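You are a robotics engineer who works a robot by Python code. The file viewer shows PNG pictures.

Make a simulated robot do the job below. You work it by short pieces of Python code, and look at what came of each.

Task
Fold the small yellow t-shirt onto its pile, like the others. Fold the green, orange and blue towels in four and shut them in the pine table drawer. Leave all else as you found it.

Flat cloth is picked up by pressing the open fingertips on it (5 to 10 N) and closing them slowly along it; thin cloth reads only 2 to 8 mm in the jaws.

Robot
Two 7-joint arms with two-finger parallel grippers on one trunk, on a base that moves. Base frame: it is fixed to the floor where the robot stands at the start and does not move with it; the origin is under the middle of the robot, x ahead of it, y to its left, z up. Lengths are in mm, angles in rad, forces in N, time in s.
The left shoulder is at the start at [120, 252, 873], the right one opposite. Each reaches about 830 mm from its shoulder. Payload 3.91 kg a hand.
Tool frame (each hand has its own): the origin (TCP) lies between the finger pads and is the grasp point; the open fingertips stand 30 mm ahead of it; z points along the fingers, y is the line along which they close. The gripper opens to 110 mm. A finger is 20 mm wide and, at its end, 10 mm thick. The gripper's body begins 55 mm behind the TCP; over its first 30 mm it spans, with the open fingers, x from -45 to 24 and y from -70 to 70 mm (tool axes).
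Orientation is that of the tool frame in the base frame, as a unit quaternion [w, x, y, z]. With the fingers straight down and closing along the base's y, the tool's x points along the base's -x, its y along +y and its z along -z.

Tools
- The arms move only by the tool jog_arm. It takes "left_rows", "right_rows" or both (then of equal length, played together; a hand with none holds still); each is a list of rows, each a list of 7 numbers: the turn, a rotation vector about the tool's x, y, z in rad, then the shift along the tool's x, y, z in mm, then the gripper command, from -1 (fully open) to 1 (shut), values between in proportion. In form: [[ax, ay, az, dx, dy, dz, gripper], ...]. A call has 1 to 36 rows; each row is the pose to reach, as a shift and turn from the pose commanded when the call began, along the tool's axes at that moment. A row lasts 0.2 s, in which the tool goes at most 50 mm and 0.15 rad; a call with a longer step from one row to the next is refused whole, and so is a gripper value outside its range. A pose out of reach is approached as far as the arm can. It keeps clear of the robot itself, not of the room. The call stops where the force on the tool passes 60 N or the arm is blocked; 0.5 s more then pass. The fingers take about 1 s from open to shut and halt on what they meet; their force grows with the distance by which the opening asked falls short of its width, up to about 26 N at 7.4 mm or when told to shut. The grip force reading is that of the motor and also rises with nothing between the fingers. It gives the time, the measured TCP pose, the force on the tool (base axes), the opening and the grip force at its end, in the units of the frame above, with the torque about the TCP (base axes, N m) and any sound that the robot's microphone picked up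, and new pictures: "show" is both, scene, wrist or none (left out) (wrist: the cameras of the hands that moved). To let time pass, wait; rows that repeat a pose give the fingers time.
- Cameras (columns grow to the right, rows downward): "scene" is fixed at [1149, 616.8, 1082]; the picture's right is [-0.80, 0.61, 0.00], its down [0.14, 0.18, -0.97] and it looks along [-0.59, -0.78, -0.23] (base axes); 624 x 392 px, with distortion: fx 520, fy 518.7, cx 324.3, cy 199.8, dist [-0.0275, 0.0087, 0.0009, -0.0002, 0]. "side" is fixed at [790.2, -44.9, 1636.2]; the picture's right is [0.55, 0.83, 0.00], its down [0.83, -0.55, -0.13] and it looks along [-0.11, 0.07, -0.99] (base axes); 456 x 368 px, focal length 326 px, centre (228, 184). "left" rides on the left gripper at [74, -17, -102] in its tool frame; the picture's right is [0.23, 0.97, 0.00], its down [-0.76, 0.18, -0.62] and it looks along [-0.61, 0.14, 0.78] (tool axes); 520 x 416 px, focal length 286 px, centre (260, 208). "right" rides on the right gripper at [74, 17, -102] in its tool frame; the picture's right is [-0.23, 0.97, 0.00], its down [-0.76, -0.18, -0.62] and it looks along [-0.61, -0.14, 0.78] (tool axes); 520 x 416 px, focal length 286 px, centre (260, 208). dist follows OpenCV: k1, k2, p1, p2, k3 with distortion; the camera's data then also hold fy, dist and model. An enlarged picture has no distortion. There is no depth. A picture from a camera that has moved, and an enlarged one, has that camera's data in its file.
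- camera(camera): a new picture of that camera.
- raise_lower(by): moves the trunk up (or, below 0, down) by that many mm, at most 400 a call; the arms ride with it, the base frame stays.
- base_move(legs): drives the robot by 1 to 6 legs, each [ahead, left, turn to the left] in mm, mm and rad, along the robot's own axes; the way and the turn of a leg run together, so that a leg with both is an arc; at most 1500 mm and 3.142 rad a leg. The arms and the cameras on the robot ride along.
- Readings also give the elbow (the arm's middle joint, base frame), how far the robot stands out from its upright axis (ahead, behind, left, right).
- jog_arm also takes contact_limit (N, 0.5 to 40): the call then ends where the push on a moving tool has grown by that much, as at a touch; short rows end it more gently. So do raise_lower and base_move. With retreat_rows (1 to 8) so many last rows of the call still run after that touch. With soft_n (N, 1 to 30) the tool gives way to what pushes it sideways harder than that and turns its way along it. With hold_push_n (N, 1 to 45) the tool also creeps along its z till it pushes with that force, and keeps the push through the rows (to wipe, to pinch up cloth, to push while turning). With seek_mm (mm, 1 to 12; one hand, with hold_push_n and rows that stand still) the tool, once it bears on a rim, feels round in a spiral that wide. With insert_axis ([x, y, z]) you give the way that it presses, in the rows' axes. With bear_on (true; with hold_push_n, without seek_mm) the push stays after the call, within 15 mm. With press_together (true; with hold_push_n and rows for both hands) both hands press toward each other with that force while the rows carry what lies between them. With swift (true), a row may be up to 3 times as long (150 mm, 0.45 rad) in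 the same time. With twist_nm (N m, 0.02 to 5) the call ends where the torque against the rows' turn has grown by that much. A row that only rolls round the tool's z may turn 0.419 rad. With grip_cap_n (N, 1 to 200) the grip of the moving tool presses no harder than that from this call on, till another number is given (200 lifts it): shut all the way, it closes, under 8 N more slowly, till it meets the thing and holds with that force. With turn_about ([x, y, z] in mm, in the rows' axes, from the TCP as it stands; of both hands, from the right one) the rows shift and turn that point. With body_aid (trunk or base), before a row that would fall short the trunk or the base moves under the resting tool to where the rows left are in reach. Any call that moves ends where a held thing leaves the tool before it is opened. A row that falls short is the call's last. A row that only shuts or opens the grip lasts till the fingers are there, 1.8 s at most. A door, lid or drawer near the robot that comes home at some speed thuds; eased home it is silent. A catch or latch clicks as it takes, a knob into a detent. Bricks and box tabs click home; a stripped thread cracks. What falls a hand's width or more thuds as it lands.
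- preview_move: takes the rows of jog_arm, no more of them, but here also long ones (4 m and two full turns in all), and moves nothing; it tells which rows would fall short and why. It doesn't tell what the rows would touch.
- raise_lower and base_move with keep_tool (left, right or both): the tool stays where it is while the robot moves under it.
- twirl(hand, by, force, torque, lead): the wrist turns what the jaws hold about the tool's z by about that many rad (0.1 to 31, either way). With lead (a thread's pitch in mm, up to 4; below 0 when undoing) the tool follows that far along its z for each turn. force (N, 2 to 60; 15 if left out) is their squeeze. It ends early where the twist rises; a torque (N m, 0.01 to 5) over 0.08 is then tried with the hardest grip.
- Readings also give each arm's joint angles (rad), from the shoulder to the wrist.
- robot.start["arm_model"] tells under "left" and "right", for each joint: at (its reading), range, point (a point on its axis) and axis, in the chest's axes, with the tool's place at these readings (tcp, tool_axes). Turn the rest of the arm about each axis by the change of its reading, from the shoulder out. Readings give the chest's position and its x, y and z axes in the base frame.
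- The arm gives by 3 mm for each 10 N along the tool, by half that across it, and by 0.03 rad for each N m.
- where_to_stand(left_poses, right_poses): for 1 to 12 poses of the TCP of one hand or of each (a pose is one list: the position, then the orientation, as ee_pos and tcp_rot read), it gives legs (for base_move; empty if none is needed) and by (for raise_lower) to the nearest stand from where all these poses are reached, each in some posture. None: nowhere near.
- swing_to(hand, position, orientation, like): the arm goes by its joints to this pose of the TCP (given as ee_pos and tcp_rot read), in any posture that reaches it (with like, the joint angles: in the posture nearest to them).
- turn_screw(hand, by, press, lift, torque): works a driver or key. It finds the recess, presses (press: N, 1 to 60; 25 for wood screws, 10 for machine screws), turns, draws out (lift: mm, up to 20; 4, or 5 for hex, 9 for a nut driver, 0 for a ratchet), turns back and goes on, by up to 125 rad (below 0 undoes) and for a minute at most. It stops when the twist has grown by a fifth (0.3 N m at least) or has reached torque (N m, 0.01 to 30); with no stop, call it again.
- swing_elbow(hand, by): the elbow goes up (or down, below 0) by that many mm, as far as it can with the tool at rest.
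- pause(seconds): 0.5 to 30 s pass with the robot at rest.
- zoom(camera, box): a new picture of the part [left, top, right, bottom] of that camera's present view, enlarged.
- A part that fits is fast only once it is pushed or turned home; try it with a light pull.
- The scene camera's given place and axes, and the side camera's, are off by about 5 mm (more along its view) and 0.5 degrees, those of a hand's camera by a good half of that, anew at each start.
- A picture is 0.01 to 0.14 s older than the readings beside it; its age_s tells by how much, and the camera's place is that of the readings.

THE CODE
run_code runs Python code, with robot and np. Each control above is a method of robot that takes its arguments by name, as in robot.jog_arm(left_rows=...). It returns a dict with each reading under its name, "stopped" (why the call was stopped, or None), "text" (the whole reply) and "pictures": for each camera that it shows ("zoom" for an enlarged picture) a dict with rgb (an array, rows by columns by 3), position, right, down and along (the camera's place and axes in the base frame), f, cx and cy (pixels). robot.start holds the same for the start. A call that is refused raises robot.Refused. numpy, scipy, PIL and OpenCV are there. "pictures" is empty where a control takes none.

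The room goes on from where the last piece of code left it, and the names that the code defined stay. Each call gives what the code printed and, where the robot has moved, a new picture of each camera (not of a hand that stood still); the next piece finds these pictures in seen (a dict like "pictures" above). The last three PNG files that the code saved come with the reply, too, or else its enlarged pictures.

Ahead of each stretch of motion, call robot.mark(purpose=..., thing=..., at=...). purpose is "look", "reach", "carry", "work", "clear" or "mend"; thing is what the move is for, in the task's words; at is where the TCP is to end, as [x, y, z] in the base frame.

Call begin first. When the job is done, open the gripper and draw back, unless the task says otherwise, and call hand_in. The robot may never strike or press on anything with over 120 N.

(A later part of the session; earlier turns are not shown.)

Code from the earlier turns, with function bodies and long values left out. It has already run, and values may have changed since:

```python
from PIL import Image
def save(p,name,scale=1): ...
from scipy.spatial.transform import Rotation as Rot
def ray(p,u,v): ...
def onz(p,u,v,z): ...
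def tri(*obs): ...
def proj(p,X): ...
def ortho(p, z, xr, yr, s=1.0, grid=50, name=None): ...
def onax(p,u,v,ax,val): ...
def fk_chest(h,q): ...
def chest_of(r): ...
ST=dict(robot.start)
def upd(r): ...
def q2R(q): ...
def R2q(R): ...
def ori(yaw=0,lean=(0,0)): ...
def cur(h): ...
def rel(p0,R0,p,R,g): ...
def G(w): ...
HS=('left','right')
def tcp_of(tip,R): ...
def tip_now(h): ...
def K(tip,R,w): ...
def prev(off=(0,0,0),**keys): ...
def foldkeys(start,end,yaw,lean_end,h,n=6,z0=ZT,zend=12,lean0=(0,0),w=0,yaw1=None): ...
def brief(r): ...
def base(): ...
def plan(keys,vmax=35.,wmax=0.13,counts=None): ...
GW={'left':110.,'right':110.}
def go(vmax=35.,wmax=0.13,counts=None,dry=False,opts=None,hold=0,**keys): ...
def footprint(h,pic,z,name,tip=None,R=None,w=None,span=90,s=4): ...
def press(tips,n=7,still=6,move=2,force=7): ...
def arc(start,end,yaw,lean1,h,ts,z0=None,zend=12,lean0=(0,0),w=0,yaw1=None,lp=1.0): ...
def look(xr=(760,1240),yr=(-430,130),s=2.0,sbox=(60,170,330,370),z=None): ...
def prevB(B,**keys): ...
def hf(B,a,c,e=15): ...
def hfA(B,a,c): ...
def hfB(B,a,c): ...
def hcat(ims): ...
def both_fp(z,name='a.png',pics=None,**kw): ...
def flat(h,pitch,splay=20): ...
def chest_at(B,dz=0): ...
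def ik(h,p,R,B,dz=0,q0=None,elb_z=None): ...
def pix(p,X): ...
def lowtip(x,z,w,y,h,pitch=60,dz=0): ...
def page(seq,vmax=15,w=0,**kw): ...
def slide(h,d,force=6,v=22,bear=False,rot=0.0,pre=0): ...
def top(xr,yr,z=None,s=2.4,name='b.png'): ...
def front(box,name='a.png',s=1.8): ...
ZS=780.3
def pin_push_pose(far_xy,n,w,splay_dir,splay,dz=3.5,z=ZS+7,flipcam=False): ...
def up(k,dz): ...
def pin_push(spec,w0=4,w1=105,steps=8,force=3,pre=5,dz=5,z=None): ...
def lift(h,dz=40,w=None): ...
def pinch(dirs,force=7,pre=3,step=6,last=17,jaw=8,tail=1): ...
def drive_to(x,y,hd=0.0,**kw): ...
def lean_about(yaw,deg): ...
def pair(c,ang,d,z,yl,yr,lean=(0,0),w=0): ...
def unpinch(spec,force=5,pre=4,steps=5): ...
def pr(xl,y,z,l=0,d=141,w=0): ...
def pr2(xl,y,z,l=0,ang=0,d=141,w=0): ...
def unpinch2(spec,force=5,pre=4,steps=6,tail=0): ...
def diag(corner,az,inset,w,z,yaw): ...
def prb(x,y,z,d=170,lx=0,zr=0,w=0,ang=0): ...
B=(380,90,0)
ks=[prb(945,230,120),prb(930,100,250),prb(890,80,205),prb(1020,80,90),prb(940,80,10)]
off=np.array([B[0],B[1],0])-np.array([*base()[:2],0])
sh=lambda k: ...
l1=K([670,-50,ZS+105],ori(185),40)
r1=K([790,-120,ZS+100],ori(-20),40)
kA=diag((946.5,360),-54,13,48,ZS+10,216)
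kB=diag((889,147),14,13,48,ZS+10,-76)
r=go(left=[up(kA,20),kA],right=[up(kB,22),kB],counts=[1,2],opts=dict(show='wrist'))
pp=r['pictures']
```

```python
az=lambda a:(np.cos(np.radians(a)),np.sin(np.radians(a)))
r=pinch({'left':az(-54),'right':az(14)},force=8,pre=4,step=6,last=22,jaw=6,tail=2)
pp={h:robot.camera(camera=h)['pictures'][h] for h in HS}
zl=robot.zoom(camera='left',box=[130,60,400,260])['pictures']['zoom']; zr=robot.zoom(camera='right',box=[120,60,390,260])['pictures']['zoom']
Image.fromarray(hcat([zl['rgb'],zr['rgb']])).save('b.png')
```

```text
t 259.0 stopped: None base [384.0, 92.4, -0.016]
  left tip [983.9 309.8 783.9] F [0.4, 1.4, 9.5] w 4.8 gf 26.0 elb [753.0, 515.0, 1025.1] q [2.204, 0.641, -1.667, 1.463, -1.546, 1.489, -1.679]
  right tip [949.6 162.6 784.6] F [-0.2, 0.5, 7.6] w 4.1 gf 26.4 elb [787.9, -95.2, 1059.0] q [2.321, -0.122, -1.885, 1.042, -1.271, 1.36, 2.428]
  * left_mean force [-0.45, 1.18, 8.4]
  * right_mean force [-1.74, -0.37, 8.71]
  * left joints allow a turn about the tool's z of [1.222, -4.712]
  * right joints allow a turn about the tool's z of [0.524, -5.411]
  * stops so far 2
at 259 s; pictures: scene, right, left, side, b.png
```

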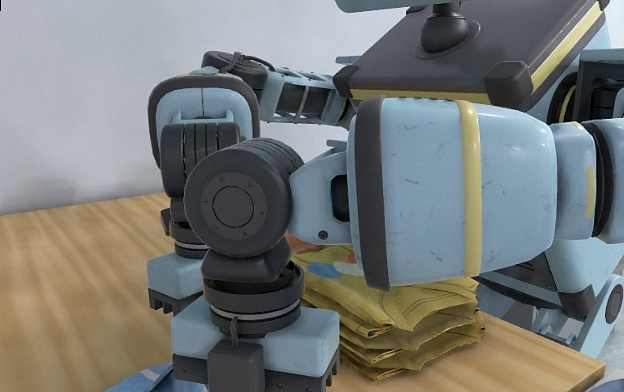

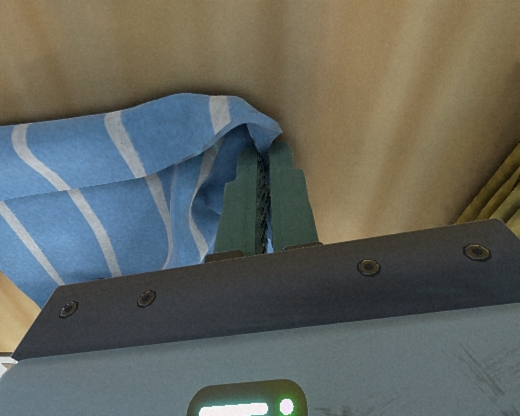

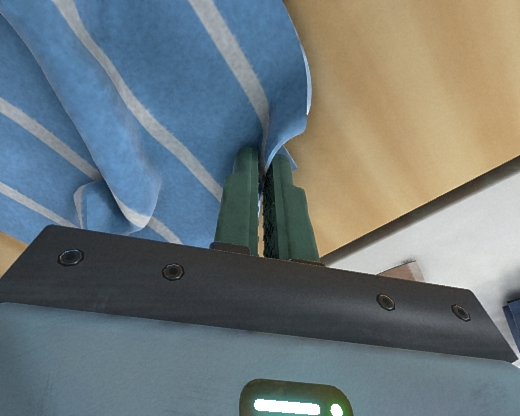

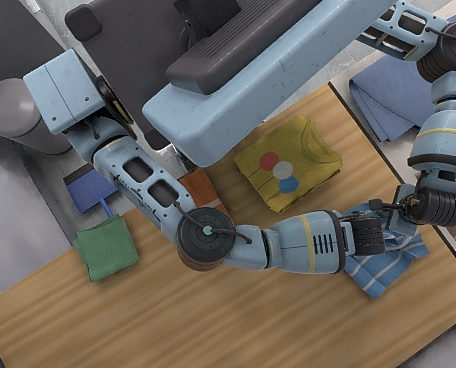

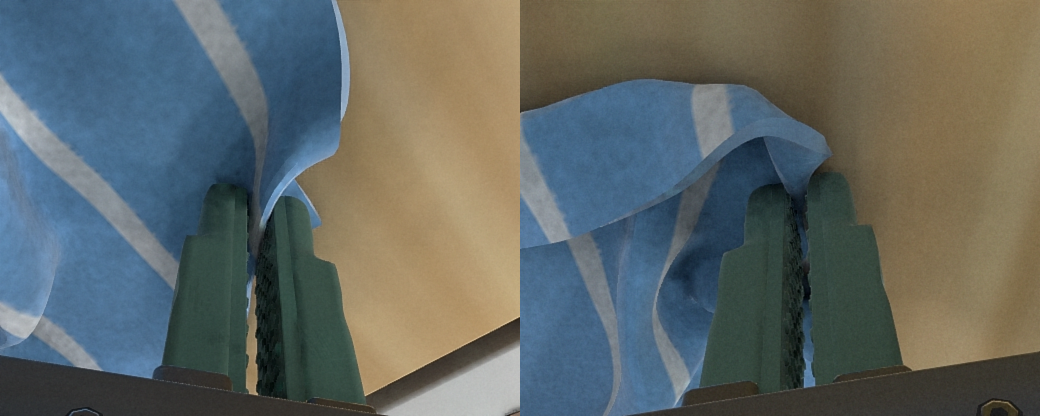

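```python
robot.mark(purpose='work',thing='blue towel (shake out, first fold)',at=[930,90,ZS+280])
l1=K([982,306,ZS+35],ori(217),0); r1=K([951,157,ZS+35],ori(-73),0)
l2=K([968,262,ZS+150],ori(221),0); r2=K([955,102,ZS+150],ori(-58),0)
k3=prb(935,100,255,d=164)
r=go(left=[l1,l2,k3[0]],right=[r1,r2,k3[1]],counts=[2,4,5],hold=1,opts=dict(show='both'))
front((60,60,400,392),'c.png',1.6)
```

```text
t 262.6 stopped: None base [384.0, 92.4, -0.016]
  left tip [ 937.4  182.  1031.1] F [0.2, 0.0, -0.3] w 4.8 gf 26.3 elb [765.9, 416.9, 1149.1] q [2.576, 0.321, -1.48, 1.283, -1.251, 1.881, -1.314]
  right tip [ 935.8   19.7 1030.3] F [-0.1, 0.1, 0.0] w 3.6 gf 26.3 elb [753.0, -218.1, 1175.0] q [2.674, 0.253, -1.641, 1.239, -1.131, 1.778, 1.792]
  * left joints allow a turn about the tool's z of [1.571, -4.538]
  * right joints allow a turn about the tool's z of [1.396, -4.712]
  * stops so far 2
at 263 s; pictures: scene, right, left, side, c.png
```

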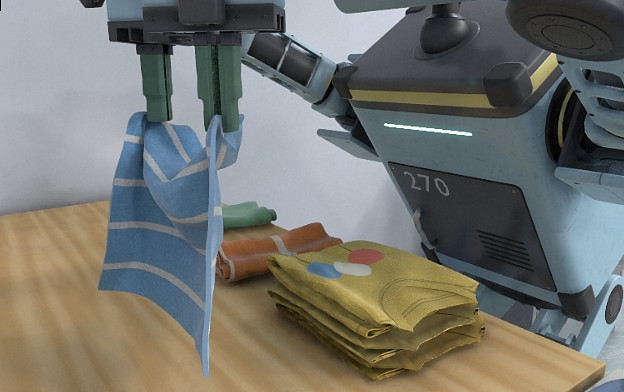

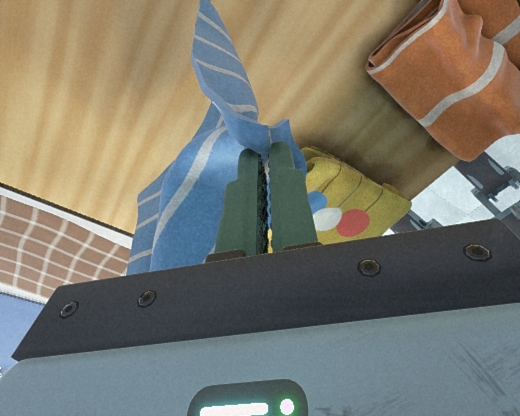

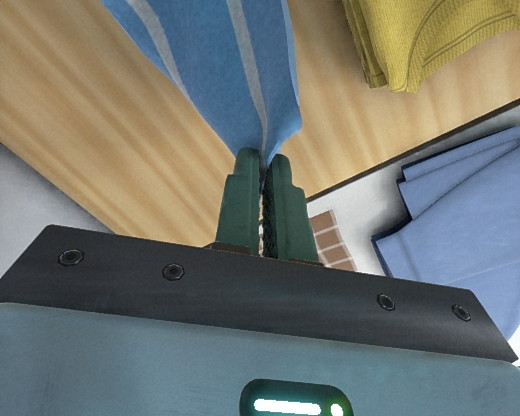

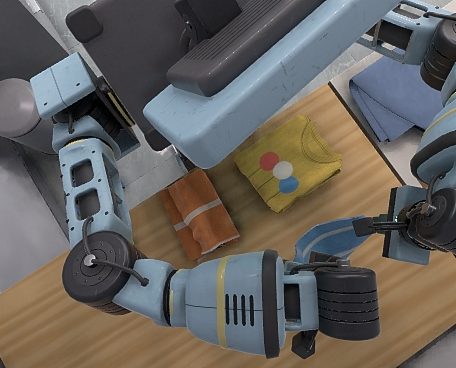

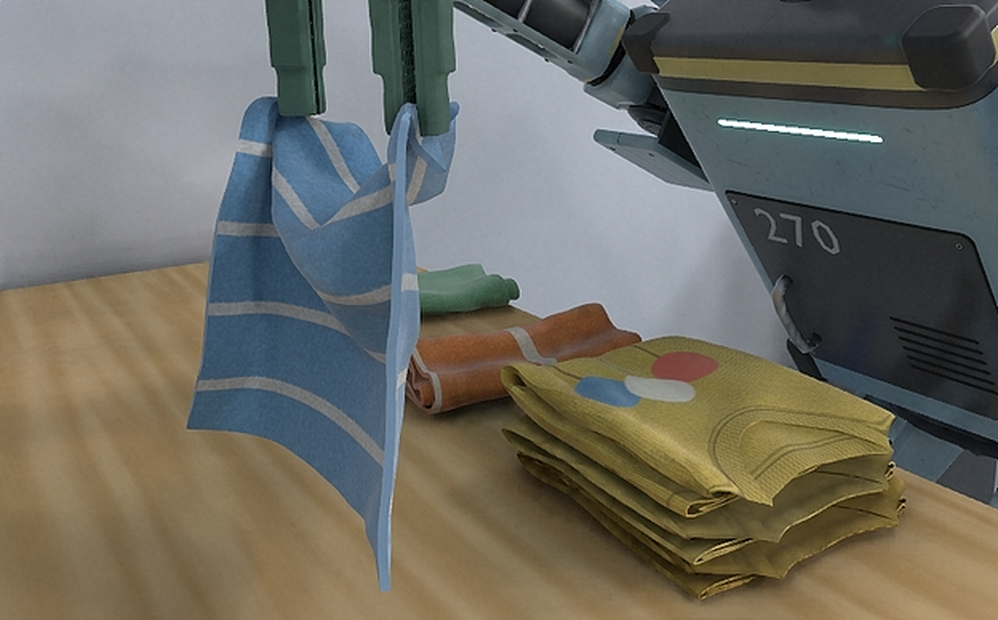

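```python
def prb(x,y,z,d=178,lx=0,tw=0,inl=0,zr=0,w=0,ang=0):
    Rz=Rot.from_rotvec([0,0,np.radians(ang)]); c=np.array([x,y,ZS+z]); v=Rz.apply([0,d/2,0])
    Rl=Rot.from_rotvec([0,-np.radians(lx),0])
    return K(c+v,Rz*Rl*ori(225+tw,(0,-inl)),w),K(c-v+[0,0,zr],Rz*Rl*ori(-45-tw,(0,inl)),w)
k=prb(895,75,250,d=177,tw=25,inl=22,lx=-5)
r=go(left=[k[0]],right=[k[1]],counts=[5],hold=1,opts=dict(show='both'))
front((100,60,400,392),'c.png',1.6)
```

```text
t 266.8 stopped: None base [384.0, 92.4, -0.016]
  left tip [ 894.5  164.2 1030.5] F [0.2, -0.2, -0.3] w 4.6 gf 25.8 elb [752.0, 485.1, 1121.0] q [2.499, 0.534, -1.389, 1.531, -1.038, 1.613, -0.771]
  right tip [ 894.9  -13.4 1031.1] F [-0.5, 0.8, -0.3] w 3.5 gf 26.0 elb [725.0, -324.0, 1148.0] q [2.628, 0.592, -1.587, 1.527, -0.908, 1.548, 2.241]
  * left joints allow a turn about the tool's z of [2.269, -4.014]
  * right joints allow a turn about the tool's z of [0.873, -5.411]
  * stops so far 2
at 267 s; pictures: scene, right, left, side, c.png
```

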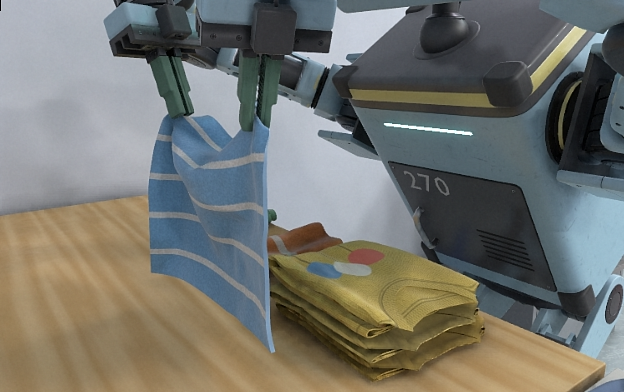

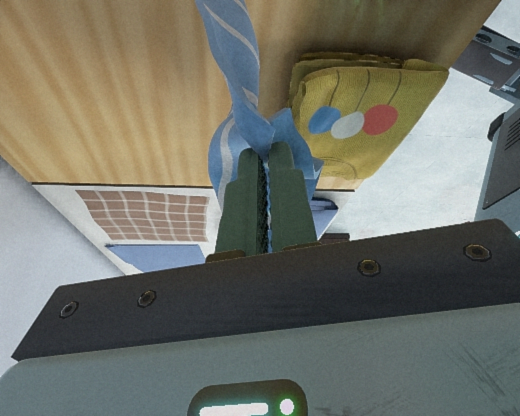

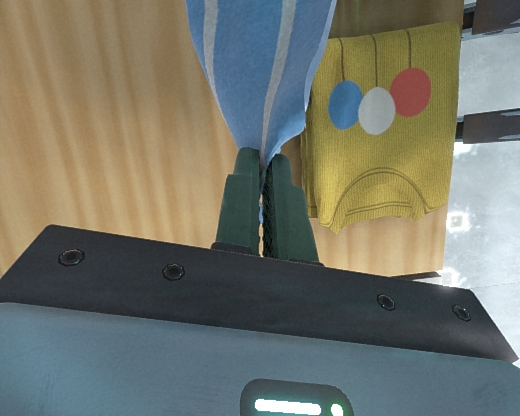

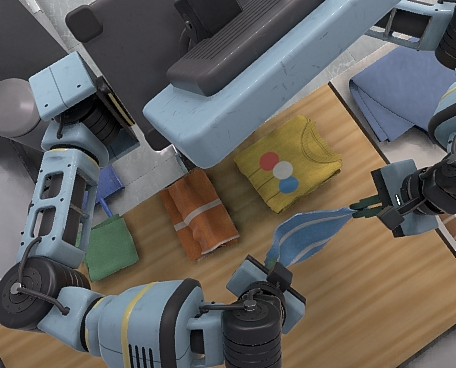

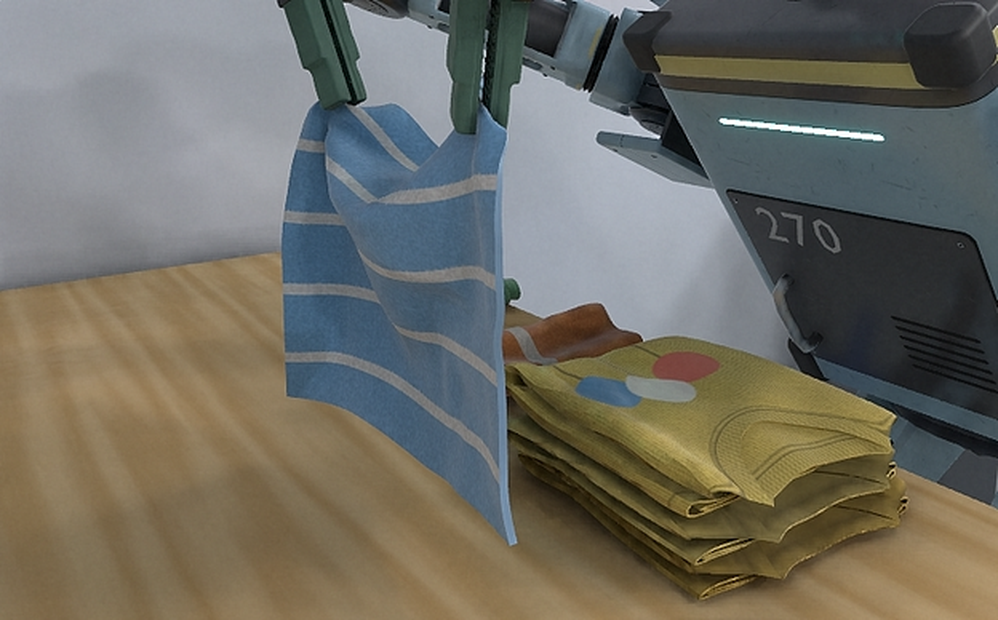

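```python
S=seen['scene']
def ony(p,u,v,y):
    o,d=ray(p,u,v); return (o+d*(y-o[1])/d[1]).round(1)
for y in (185,195,205): print('L',ony(S,274,352,y))
for y in (-45,-55,-65): print('R',ony(S,151,273,y))
print('R stripe2 end',tri((S,157,139),(seen['right'],238,113)))
ks=[prb(895,75,215,177,-8,25,22),prb(935,75,190,177,-10,25,22),prb(1000,75,135,177,-10,20,18),prb(1050,75,92,177,-5,15,12),prb(1000,75,70,177,-15,8,5),prb(955,75,12,177,0,0,0)]
print(prev(left=[k[0] for k in ks],right=[k[1] for k in ks]))
zr=robot.zoom(camera='right',box=[170,0,370,200])['pictures']['zoom'];save(zr,'b.png',1.6)
front((140,90,220,170),'c.png',1.6)
```

```text
L [888.  185.  799.5]
L [894.  195.  806.1]
L [900.1 205.  812.6]
R [937.6 -45.  830. ]
R [934.4 -55.  826.1]
R [931.2 -65.  822.3]
R stripe2 end (array([ 912.7,  -33.8, 1011.8]), [7.6, 7.6])
every row is in reach
at 270 s; pictures: scene, side, b.png, c.png
```

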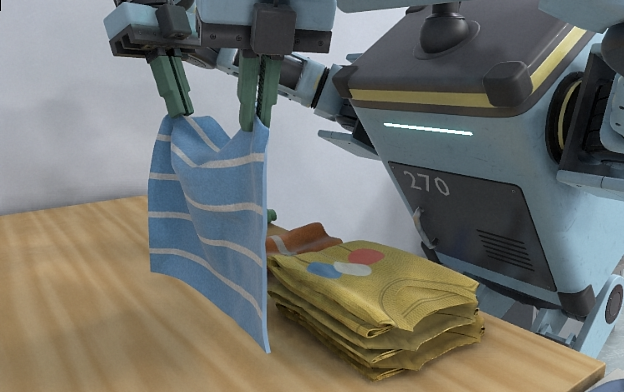

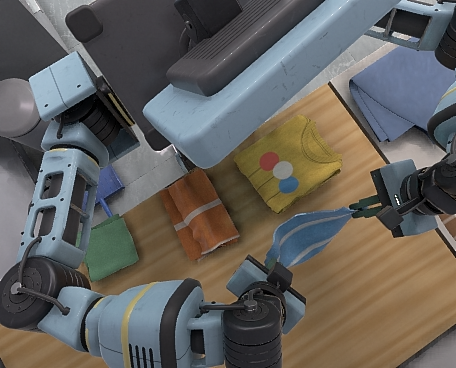

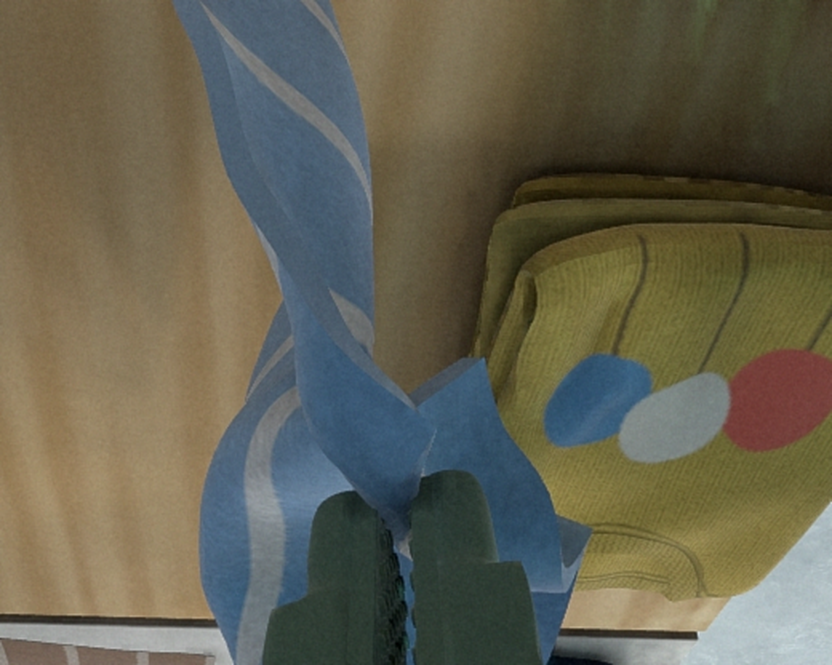

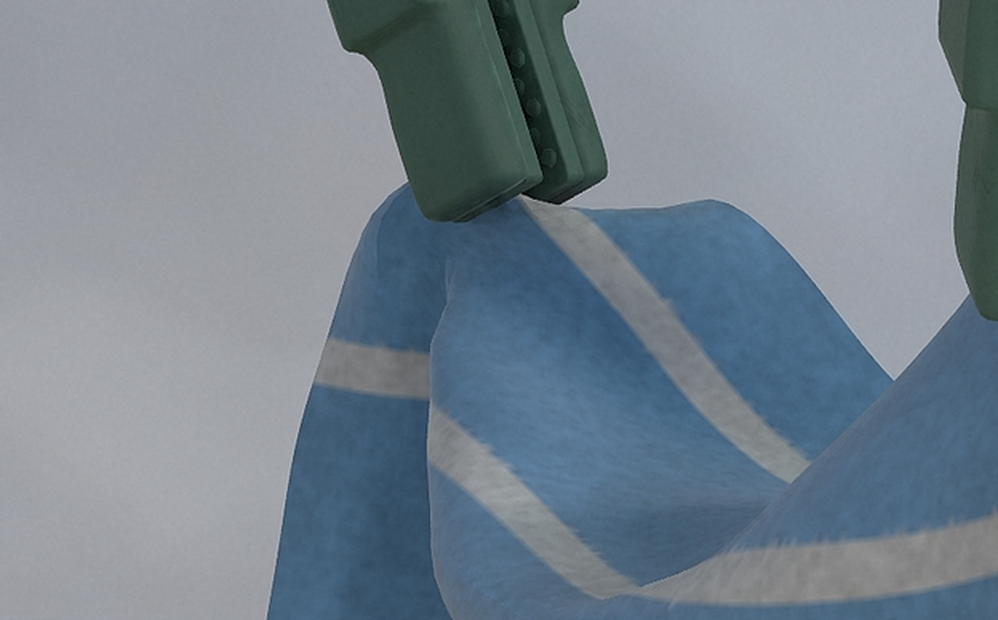

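```python
ks=[prb(895,75,203,180,-8,25,22),prb(945,75,183,183,-10,25,22),prb(1010,75,135,184,-10,22,18),prb(1056,75,94,184,-6,18,12)]
r=go(left=[k[0] for k in ks],right=[k[1] for k in ks],counts=[3,3,4,3],opts=dict(show='both'))
pp=r['pictures']
Image.fromarray(hcat([ortho(pp[h],ZS+4,(840,1120),(-90,240),1.9,grid=20) for h in HS])).save('a.png')
top((840,1120),(-90,240),z=ZS+4,s=2.5,name='b.png')
front((0,200,300,392),'c.png',1.6)
```

```text
t 272.7 stopped: None base [383.9, 92.4, -0.016]
  left tip [1056.3  166.3  874.4] F [0.3, -0.3, 0.0] w 4.6 gf 25.7 elb [798.9, 342.0, 1057.1] q [2.288, 0.096, -1.569, 0.62, -1.285, 1.642, -1.473]
  right tip [1056.7  -18.1  875.7] F [-0.2, 0.3, -0.2] w 3.5 gf 25.6 elb [793.0, -182.1, 1068.4] q [2.337, 0.143, -1.723, 0.648, -1.141, 1.604, 1.614]
  * left joints allow a turn about the tool's z of [1.396, -4.538]
  * right joints allow a turn about the tool's z of [1.396, -4.538]
  * stops so far 2
at 273 s; pictures: scene, right, left, side, a.png, b.png, c.png
```

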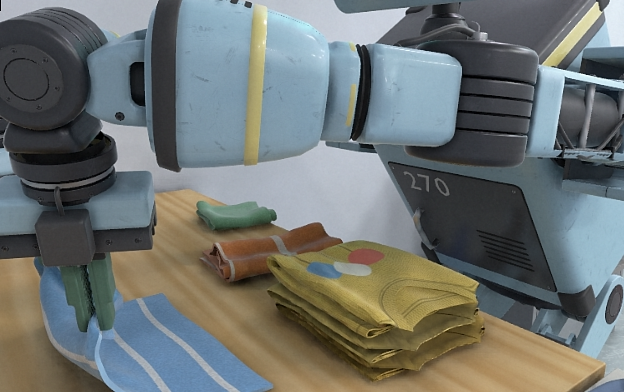

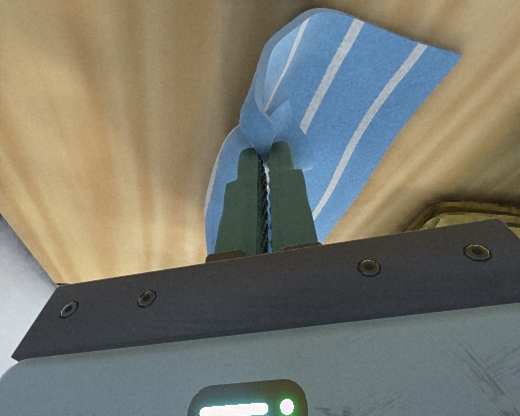

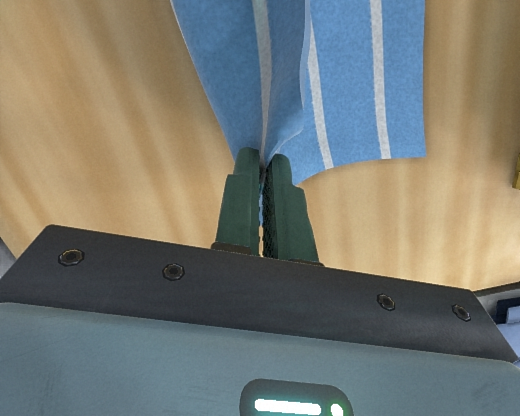

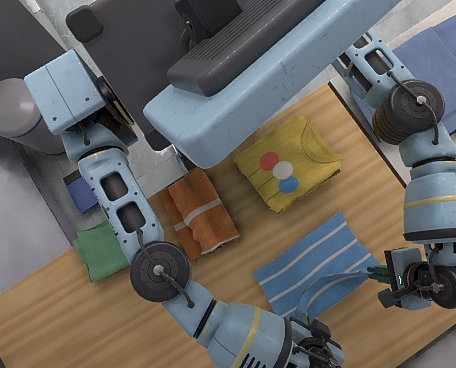

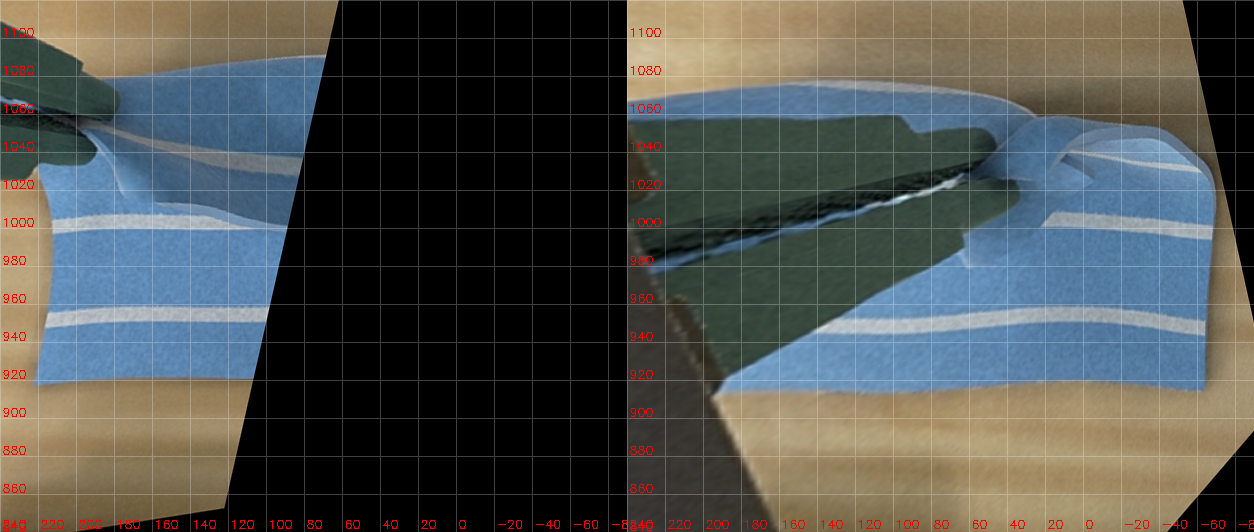

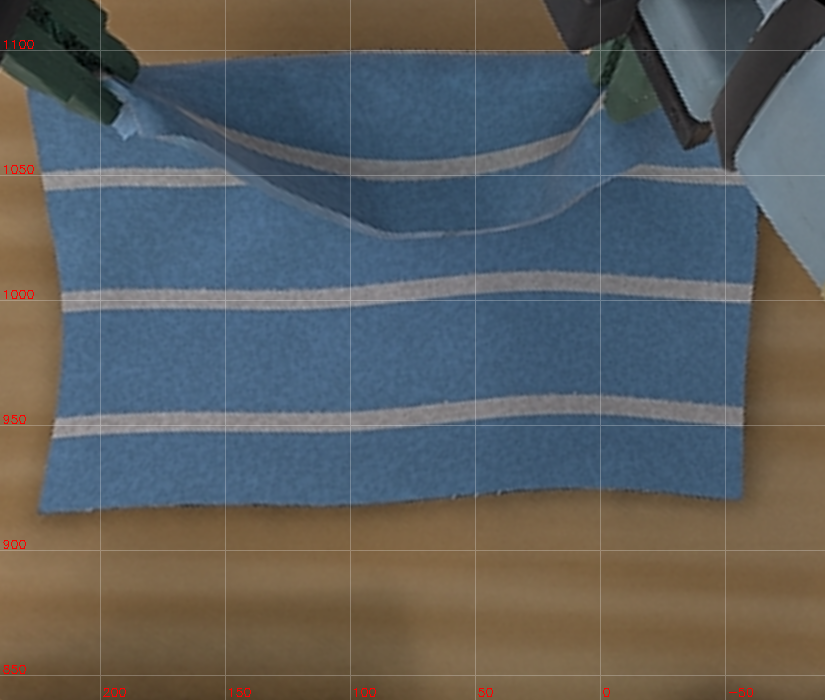

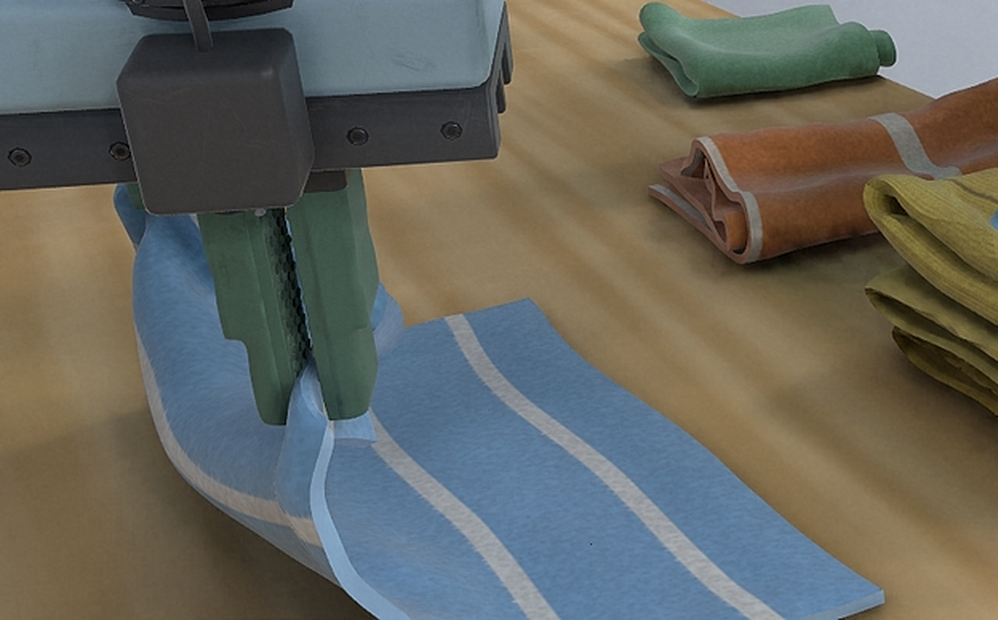

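```python
ks=[prb(1022,74,84,190,-14,15,10,ang=-1),prb(978,73,50,196,-15,8,6,ang=-2),prb(955,73,26,200,-8,3,2,ang=-3),prb(956,73,12,201,0,0,0,ang=-3)]
r=go(left=[k[0] for k in ks],right=[k[1] for k in ks],counts=[2,2,2,2],opts=dict(show='both'))
pp=r['pictures']
Image.fromarray(hcat([footprint(h,pp[h],ZS+7,None,span=80) for h in HS])).save('a.png')
top((860,1100),(-90,250),z=ZS+7,s=2.5,name='b.png')
front((30,250,300,392),'c.png',1.6)
```

```text
t 274.9 stopped: None base [384.0, 92.4, -0.016]
  left tip [961.  173.1 792.9] F [0.2, -0.4, 0.1] w 4.6 gf 25.6 elb [790.0, 427.9, 1034.1] q [2.213, 0.356, -1.663, 1.422, -1.513, 1.501, -1.34]
  right tip [950.3 -28.  791.6] F [-0.2, 0.5, 0.6] w 3.4 gf 26.3 elb [774.0, -273.8, 1068.0] q [2.342, 0.422, -1.855, 1.515, -1.401, 1.372, 1.871]
  * left joints allow a turn about the tool's z of [1.571, -4.363]
  * right joints allow a turn about the tool's z of [1.396, -4.887]
  * stops so far 2
at 275 s; pictures: scene, right, left, side, a.png, b.png, c.png
```

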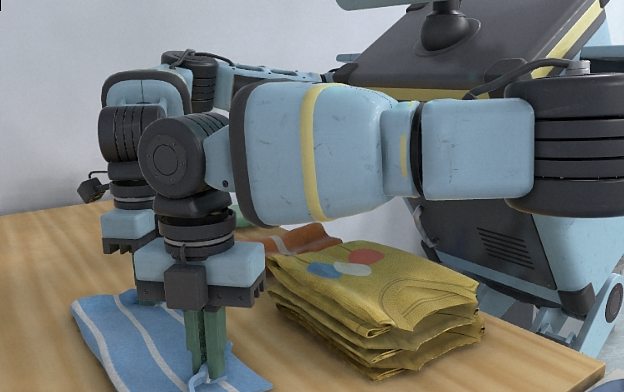

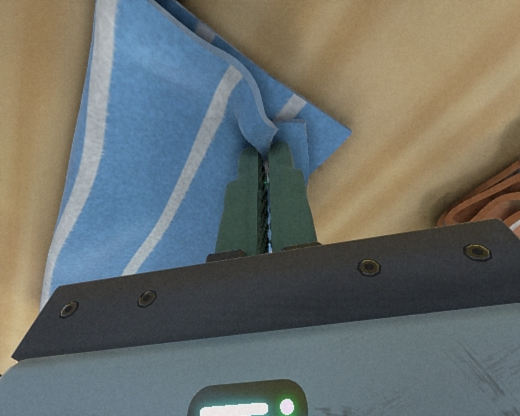

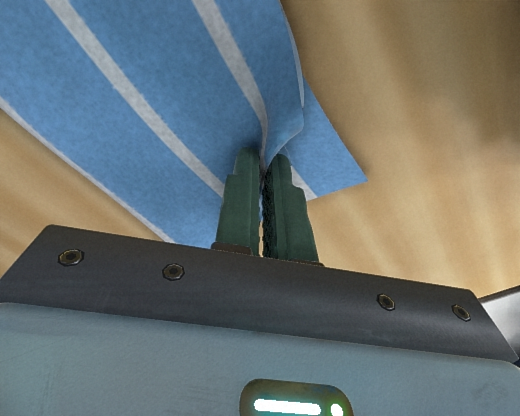

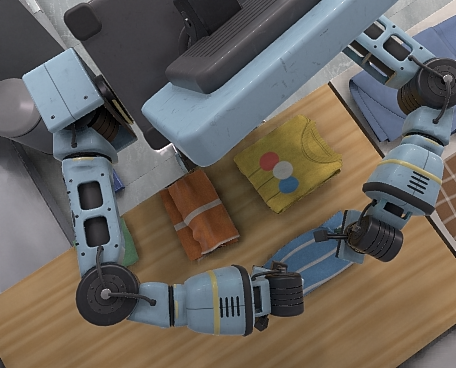

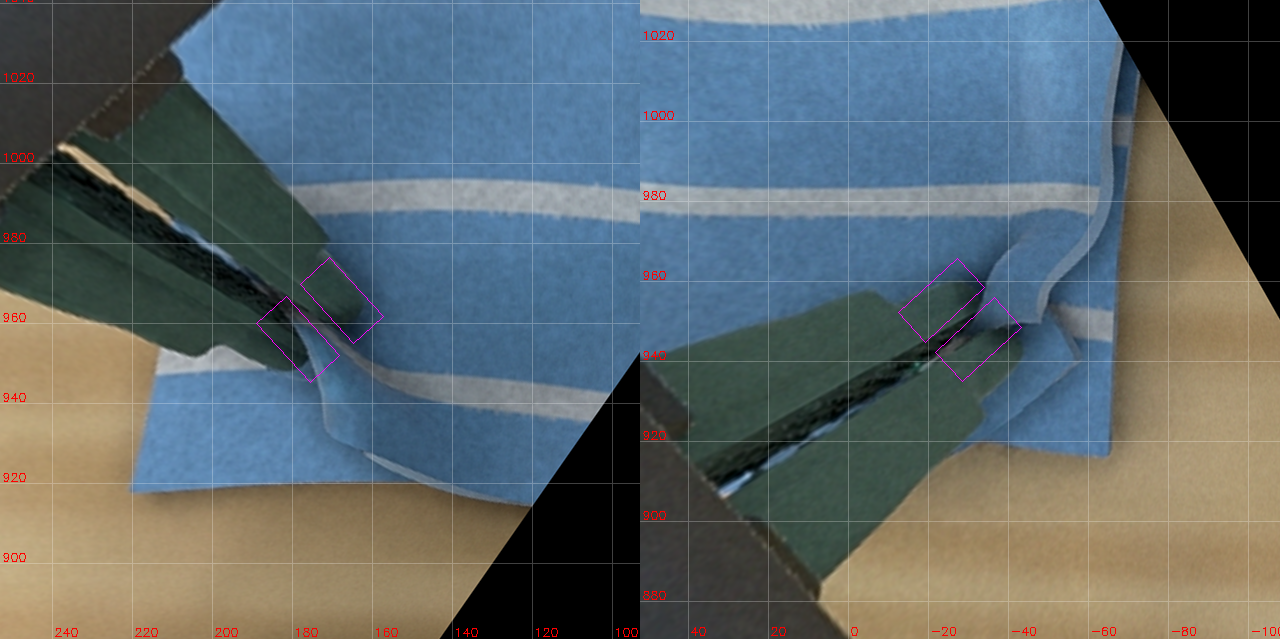

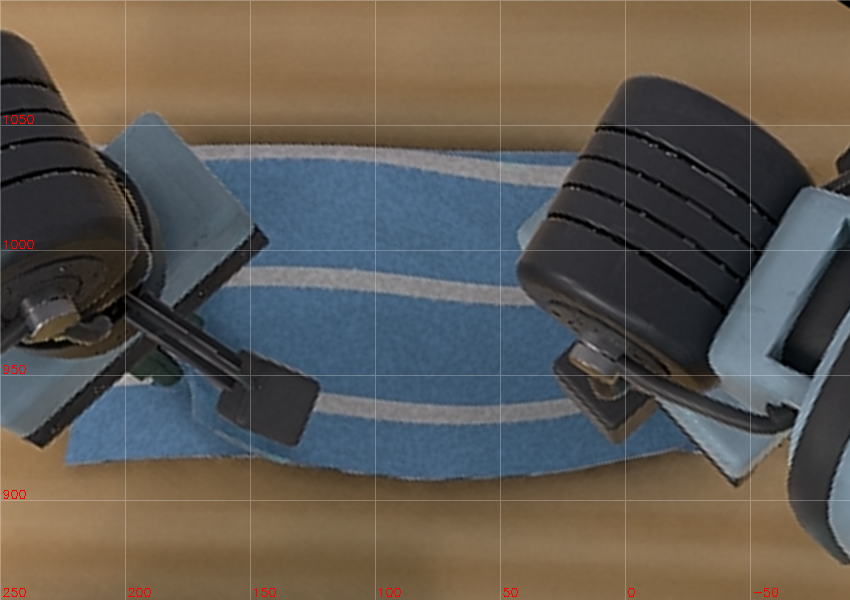

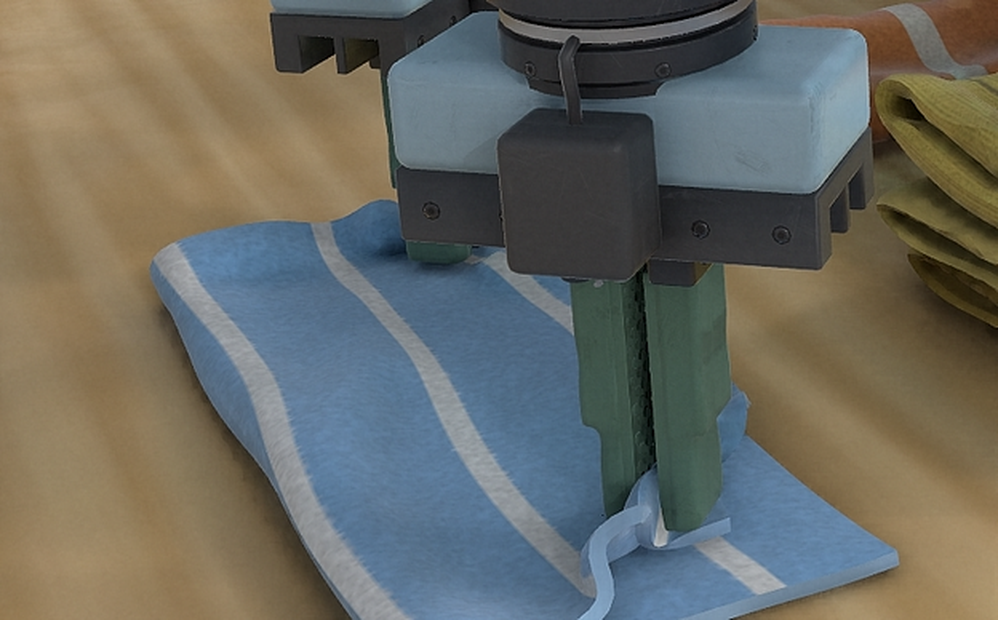

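```python
def reopen(spec,z,shift={},steps=6,pre=2):
    kw={}
    for h,(d,w1) in spec.items():
        p0,R0=cur(h); w0=float(ST[h+'_grip_width']); d=np.array([d[0],d[1],0.])
        if np.linalg.norm(d)>0: d/=np.linalg.norm(d)
        s=np.array(list(shift.get(h,(0,0)))+[0.]); zz_=z[h] if isinstance(z,dict) else z
        p1=p0+s; p2=p1+[0,0,zz_-tip_now(h)[2]]
        rows=[rel(p0,R0,p1,R0,G(GW[h]))]+[rel(p0,R0,p2,R0,G(GW[h]))]*pre+[rel(p0,R0,p2+d*(w-w0)/2,R0,G(w)) for w in np.linspace(w0,w1,steps+1)[1:]]
        kw[h+'_rows']=rows
    r=robot.jog_arm(**kw,show='wrist')
    for h,(d,w1) in spec.items(): GW[h]=w1
    return brief(r)
r=reopen({'left':(az(132),44),'right':(az(205),28)},z=ZS+5.0,shift={'left':(3,1),'right':(6,0)})
pp=r['pictures']
Image.fromarray(hcat([footprint(h,pp[h],ZS+7,None,span=80) for h in HS])).save('a.png')
front((30,250,300,392),'c.png',1.6)
```

```text
t 277.2 stopped: None base [384.0, 92.4, -0.016]
  left tip [951.3 188.3 786.6] F [1.2, -2.4, 3.9] w 44.2 gf 1.3 elb [783.9, 447.0, 1035.1] q [2.232, 0.414, -1.695, 1.504, -1.51, 1.471, -1.318]
  right tip [947.  -32.1 787.9] F [1.5, 1.5, 5.2] w 27.3 gf 0.1 elb [771.9, -278.9, 1069.0] q [2.358, 0.438, -1.874, 1.543, -1.395, 1.351, 1.883]
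  * left joints allow a turn about the tool's z of [1.571, -4.363]
  * right joints allow a turn about the tool's z of [1.047, -4.887]
  * stops so far 2
at 277 s; pictures: scene, right, left, side, a.png, c.png
```

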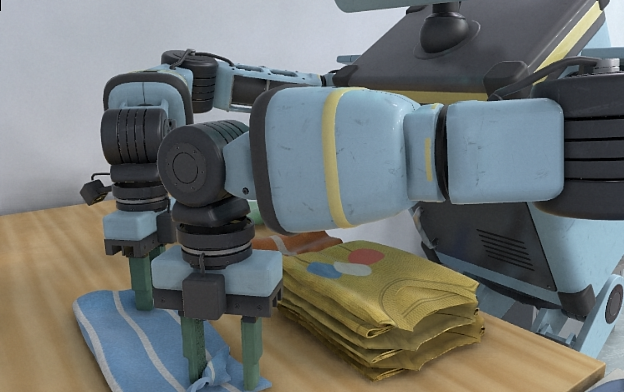

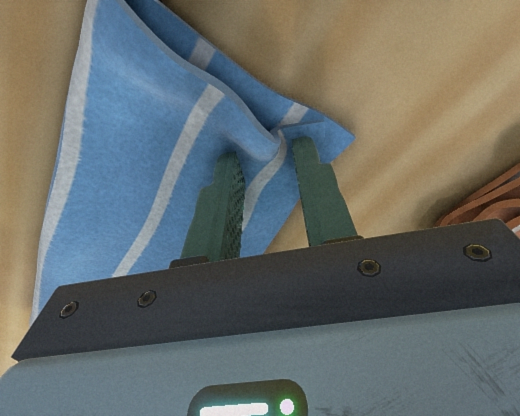

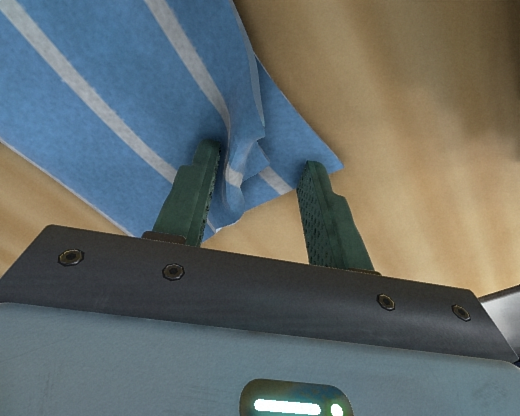

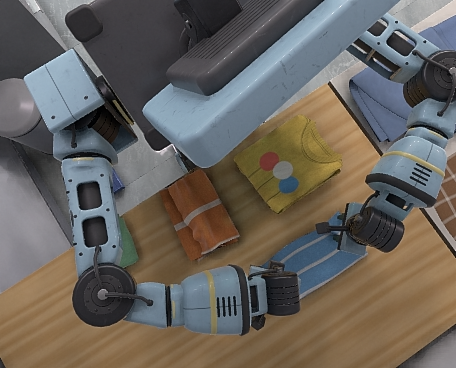

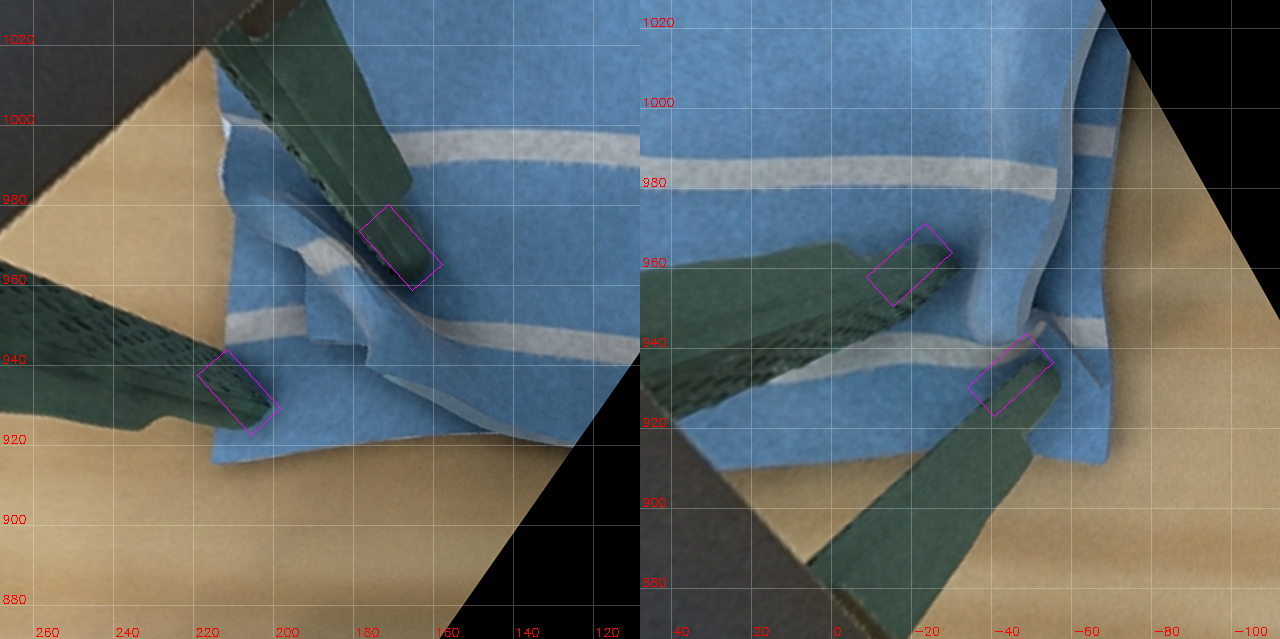

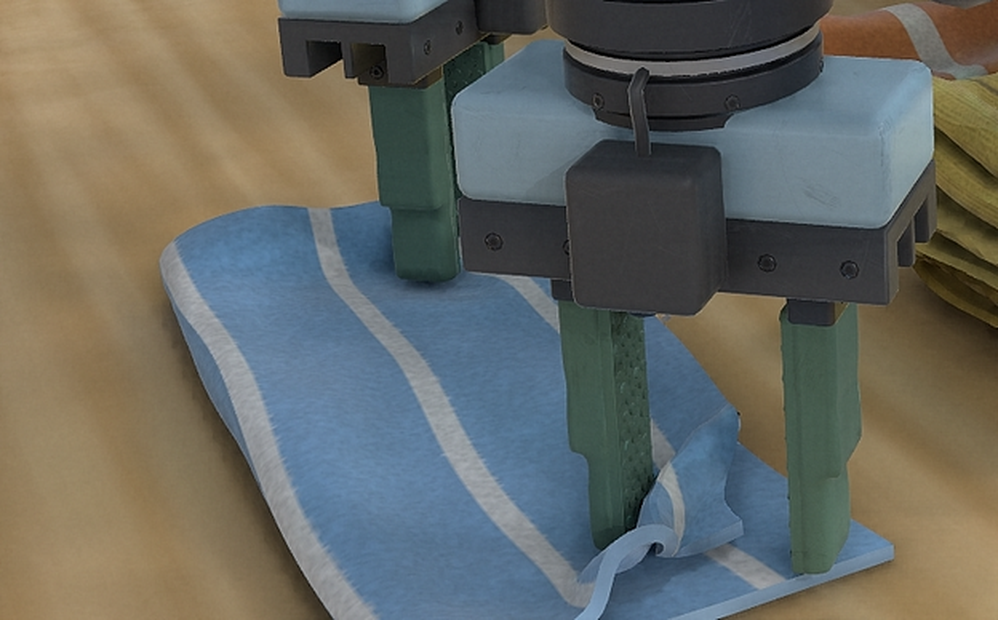

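```python
print(ST['stands out'],ST['trunk travel left (down, up)'],ST['chest position'])
save(robot.start['pictures']['scene'],'a.png',1.8); save(robot.start['pictures']['side'],'b.png',2)
def Kt(tcp,R,w): return (np.array(tcp,float),R,w)
for B in [(-60,0,0),(-20,0,0),(30,0,0)]:
  for dz in (0,):
    for sp in (0,20):
        L=[Kt((B[0]+560,200,940),flat('left',35,sp),50),Kt((520,165,760),flat('left',50,sp),50),Kt((573,165,703),flat('left',50,sp),30)]+[Kt((573-s,165,703),flat('left',p,sp),0) for s,p in((100,50),(200,40),(250,30),(300,20))]
        Rr=[K([B[0]+560,-150,1000],ori(0),0)]*len(L)
        print(B,sp,prevB(B,left=L,right=Rr))
```

```text
[630.0, 320.0, 430.0, 440.0] [-280.0, 234.0] [448.1, 91.0, 1032.0]
(-60, 0, 0) 0 left hand would fall short: row 7 (row 7: joint 4 at its end (1 is at the shoulder); short by 16.0 mm and 0.052 rad
(-60, 0, 0) 20 left hand would fall short: row 7 (row 7: joint 4 at its end (1 is at the shoulder); short by 24.0 mm and 0.087 rad
(-20, 0, 0) 0 left hand would fall short: row 6, 7 (row 6: joint 4 at its end (1 is at the shoulder); short by 25.0 mm and 0.087 rad
(-20, 0, 0) 20 left hand would fall short: row 6, 7 (row 6: joint 4 at its end (1 is at the shoulder); short by 29.0 mm and 0.105 rad
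(30, 0, 0) 0 left hand would fall short: row 4, 5, 6, 7 (row 4: joint 3, 5 at its end (1 is at the shoulder); short by 50.0 mm and 0.017 rad
(30, 0, 0) 20 left hand would fall short: row 5, 6, 7 (row 5: joint 4, 5 at its end (1 is at the shoulder); short by 33.0 mm and 0.052 rad
at 277 s; pictures: scene, side, a.png, b.png
```

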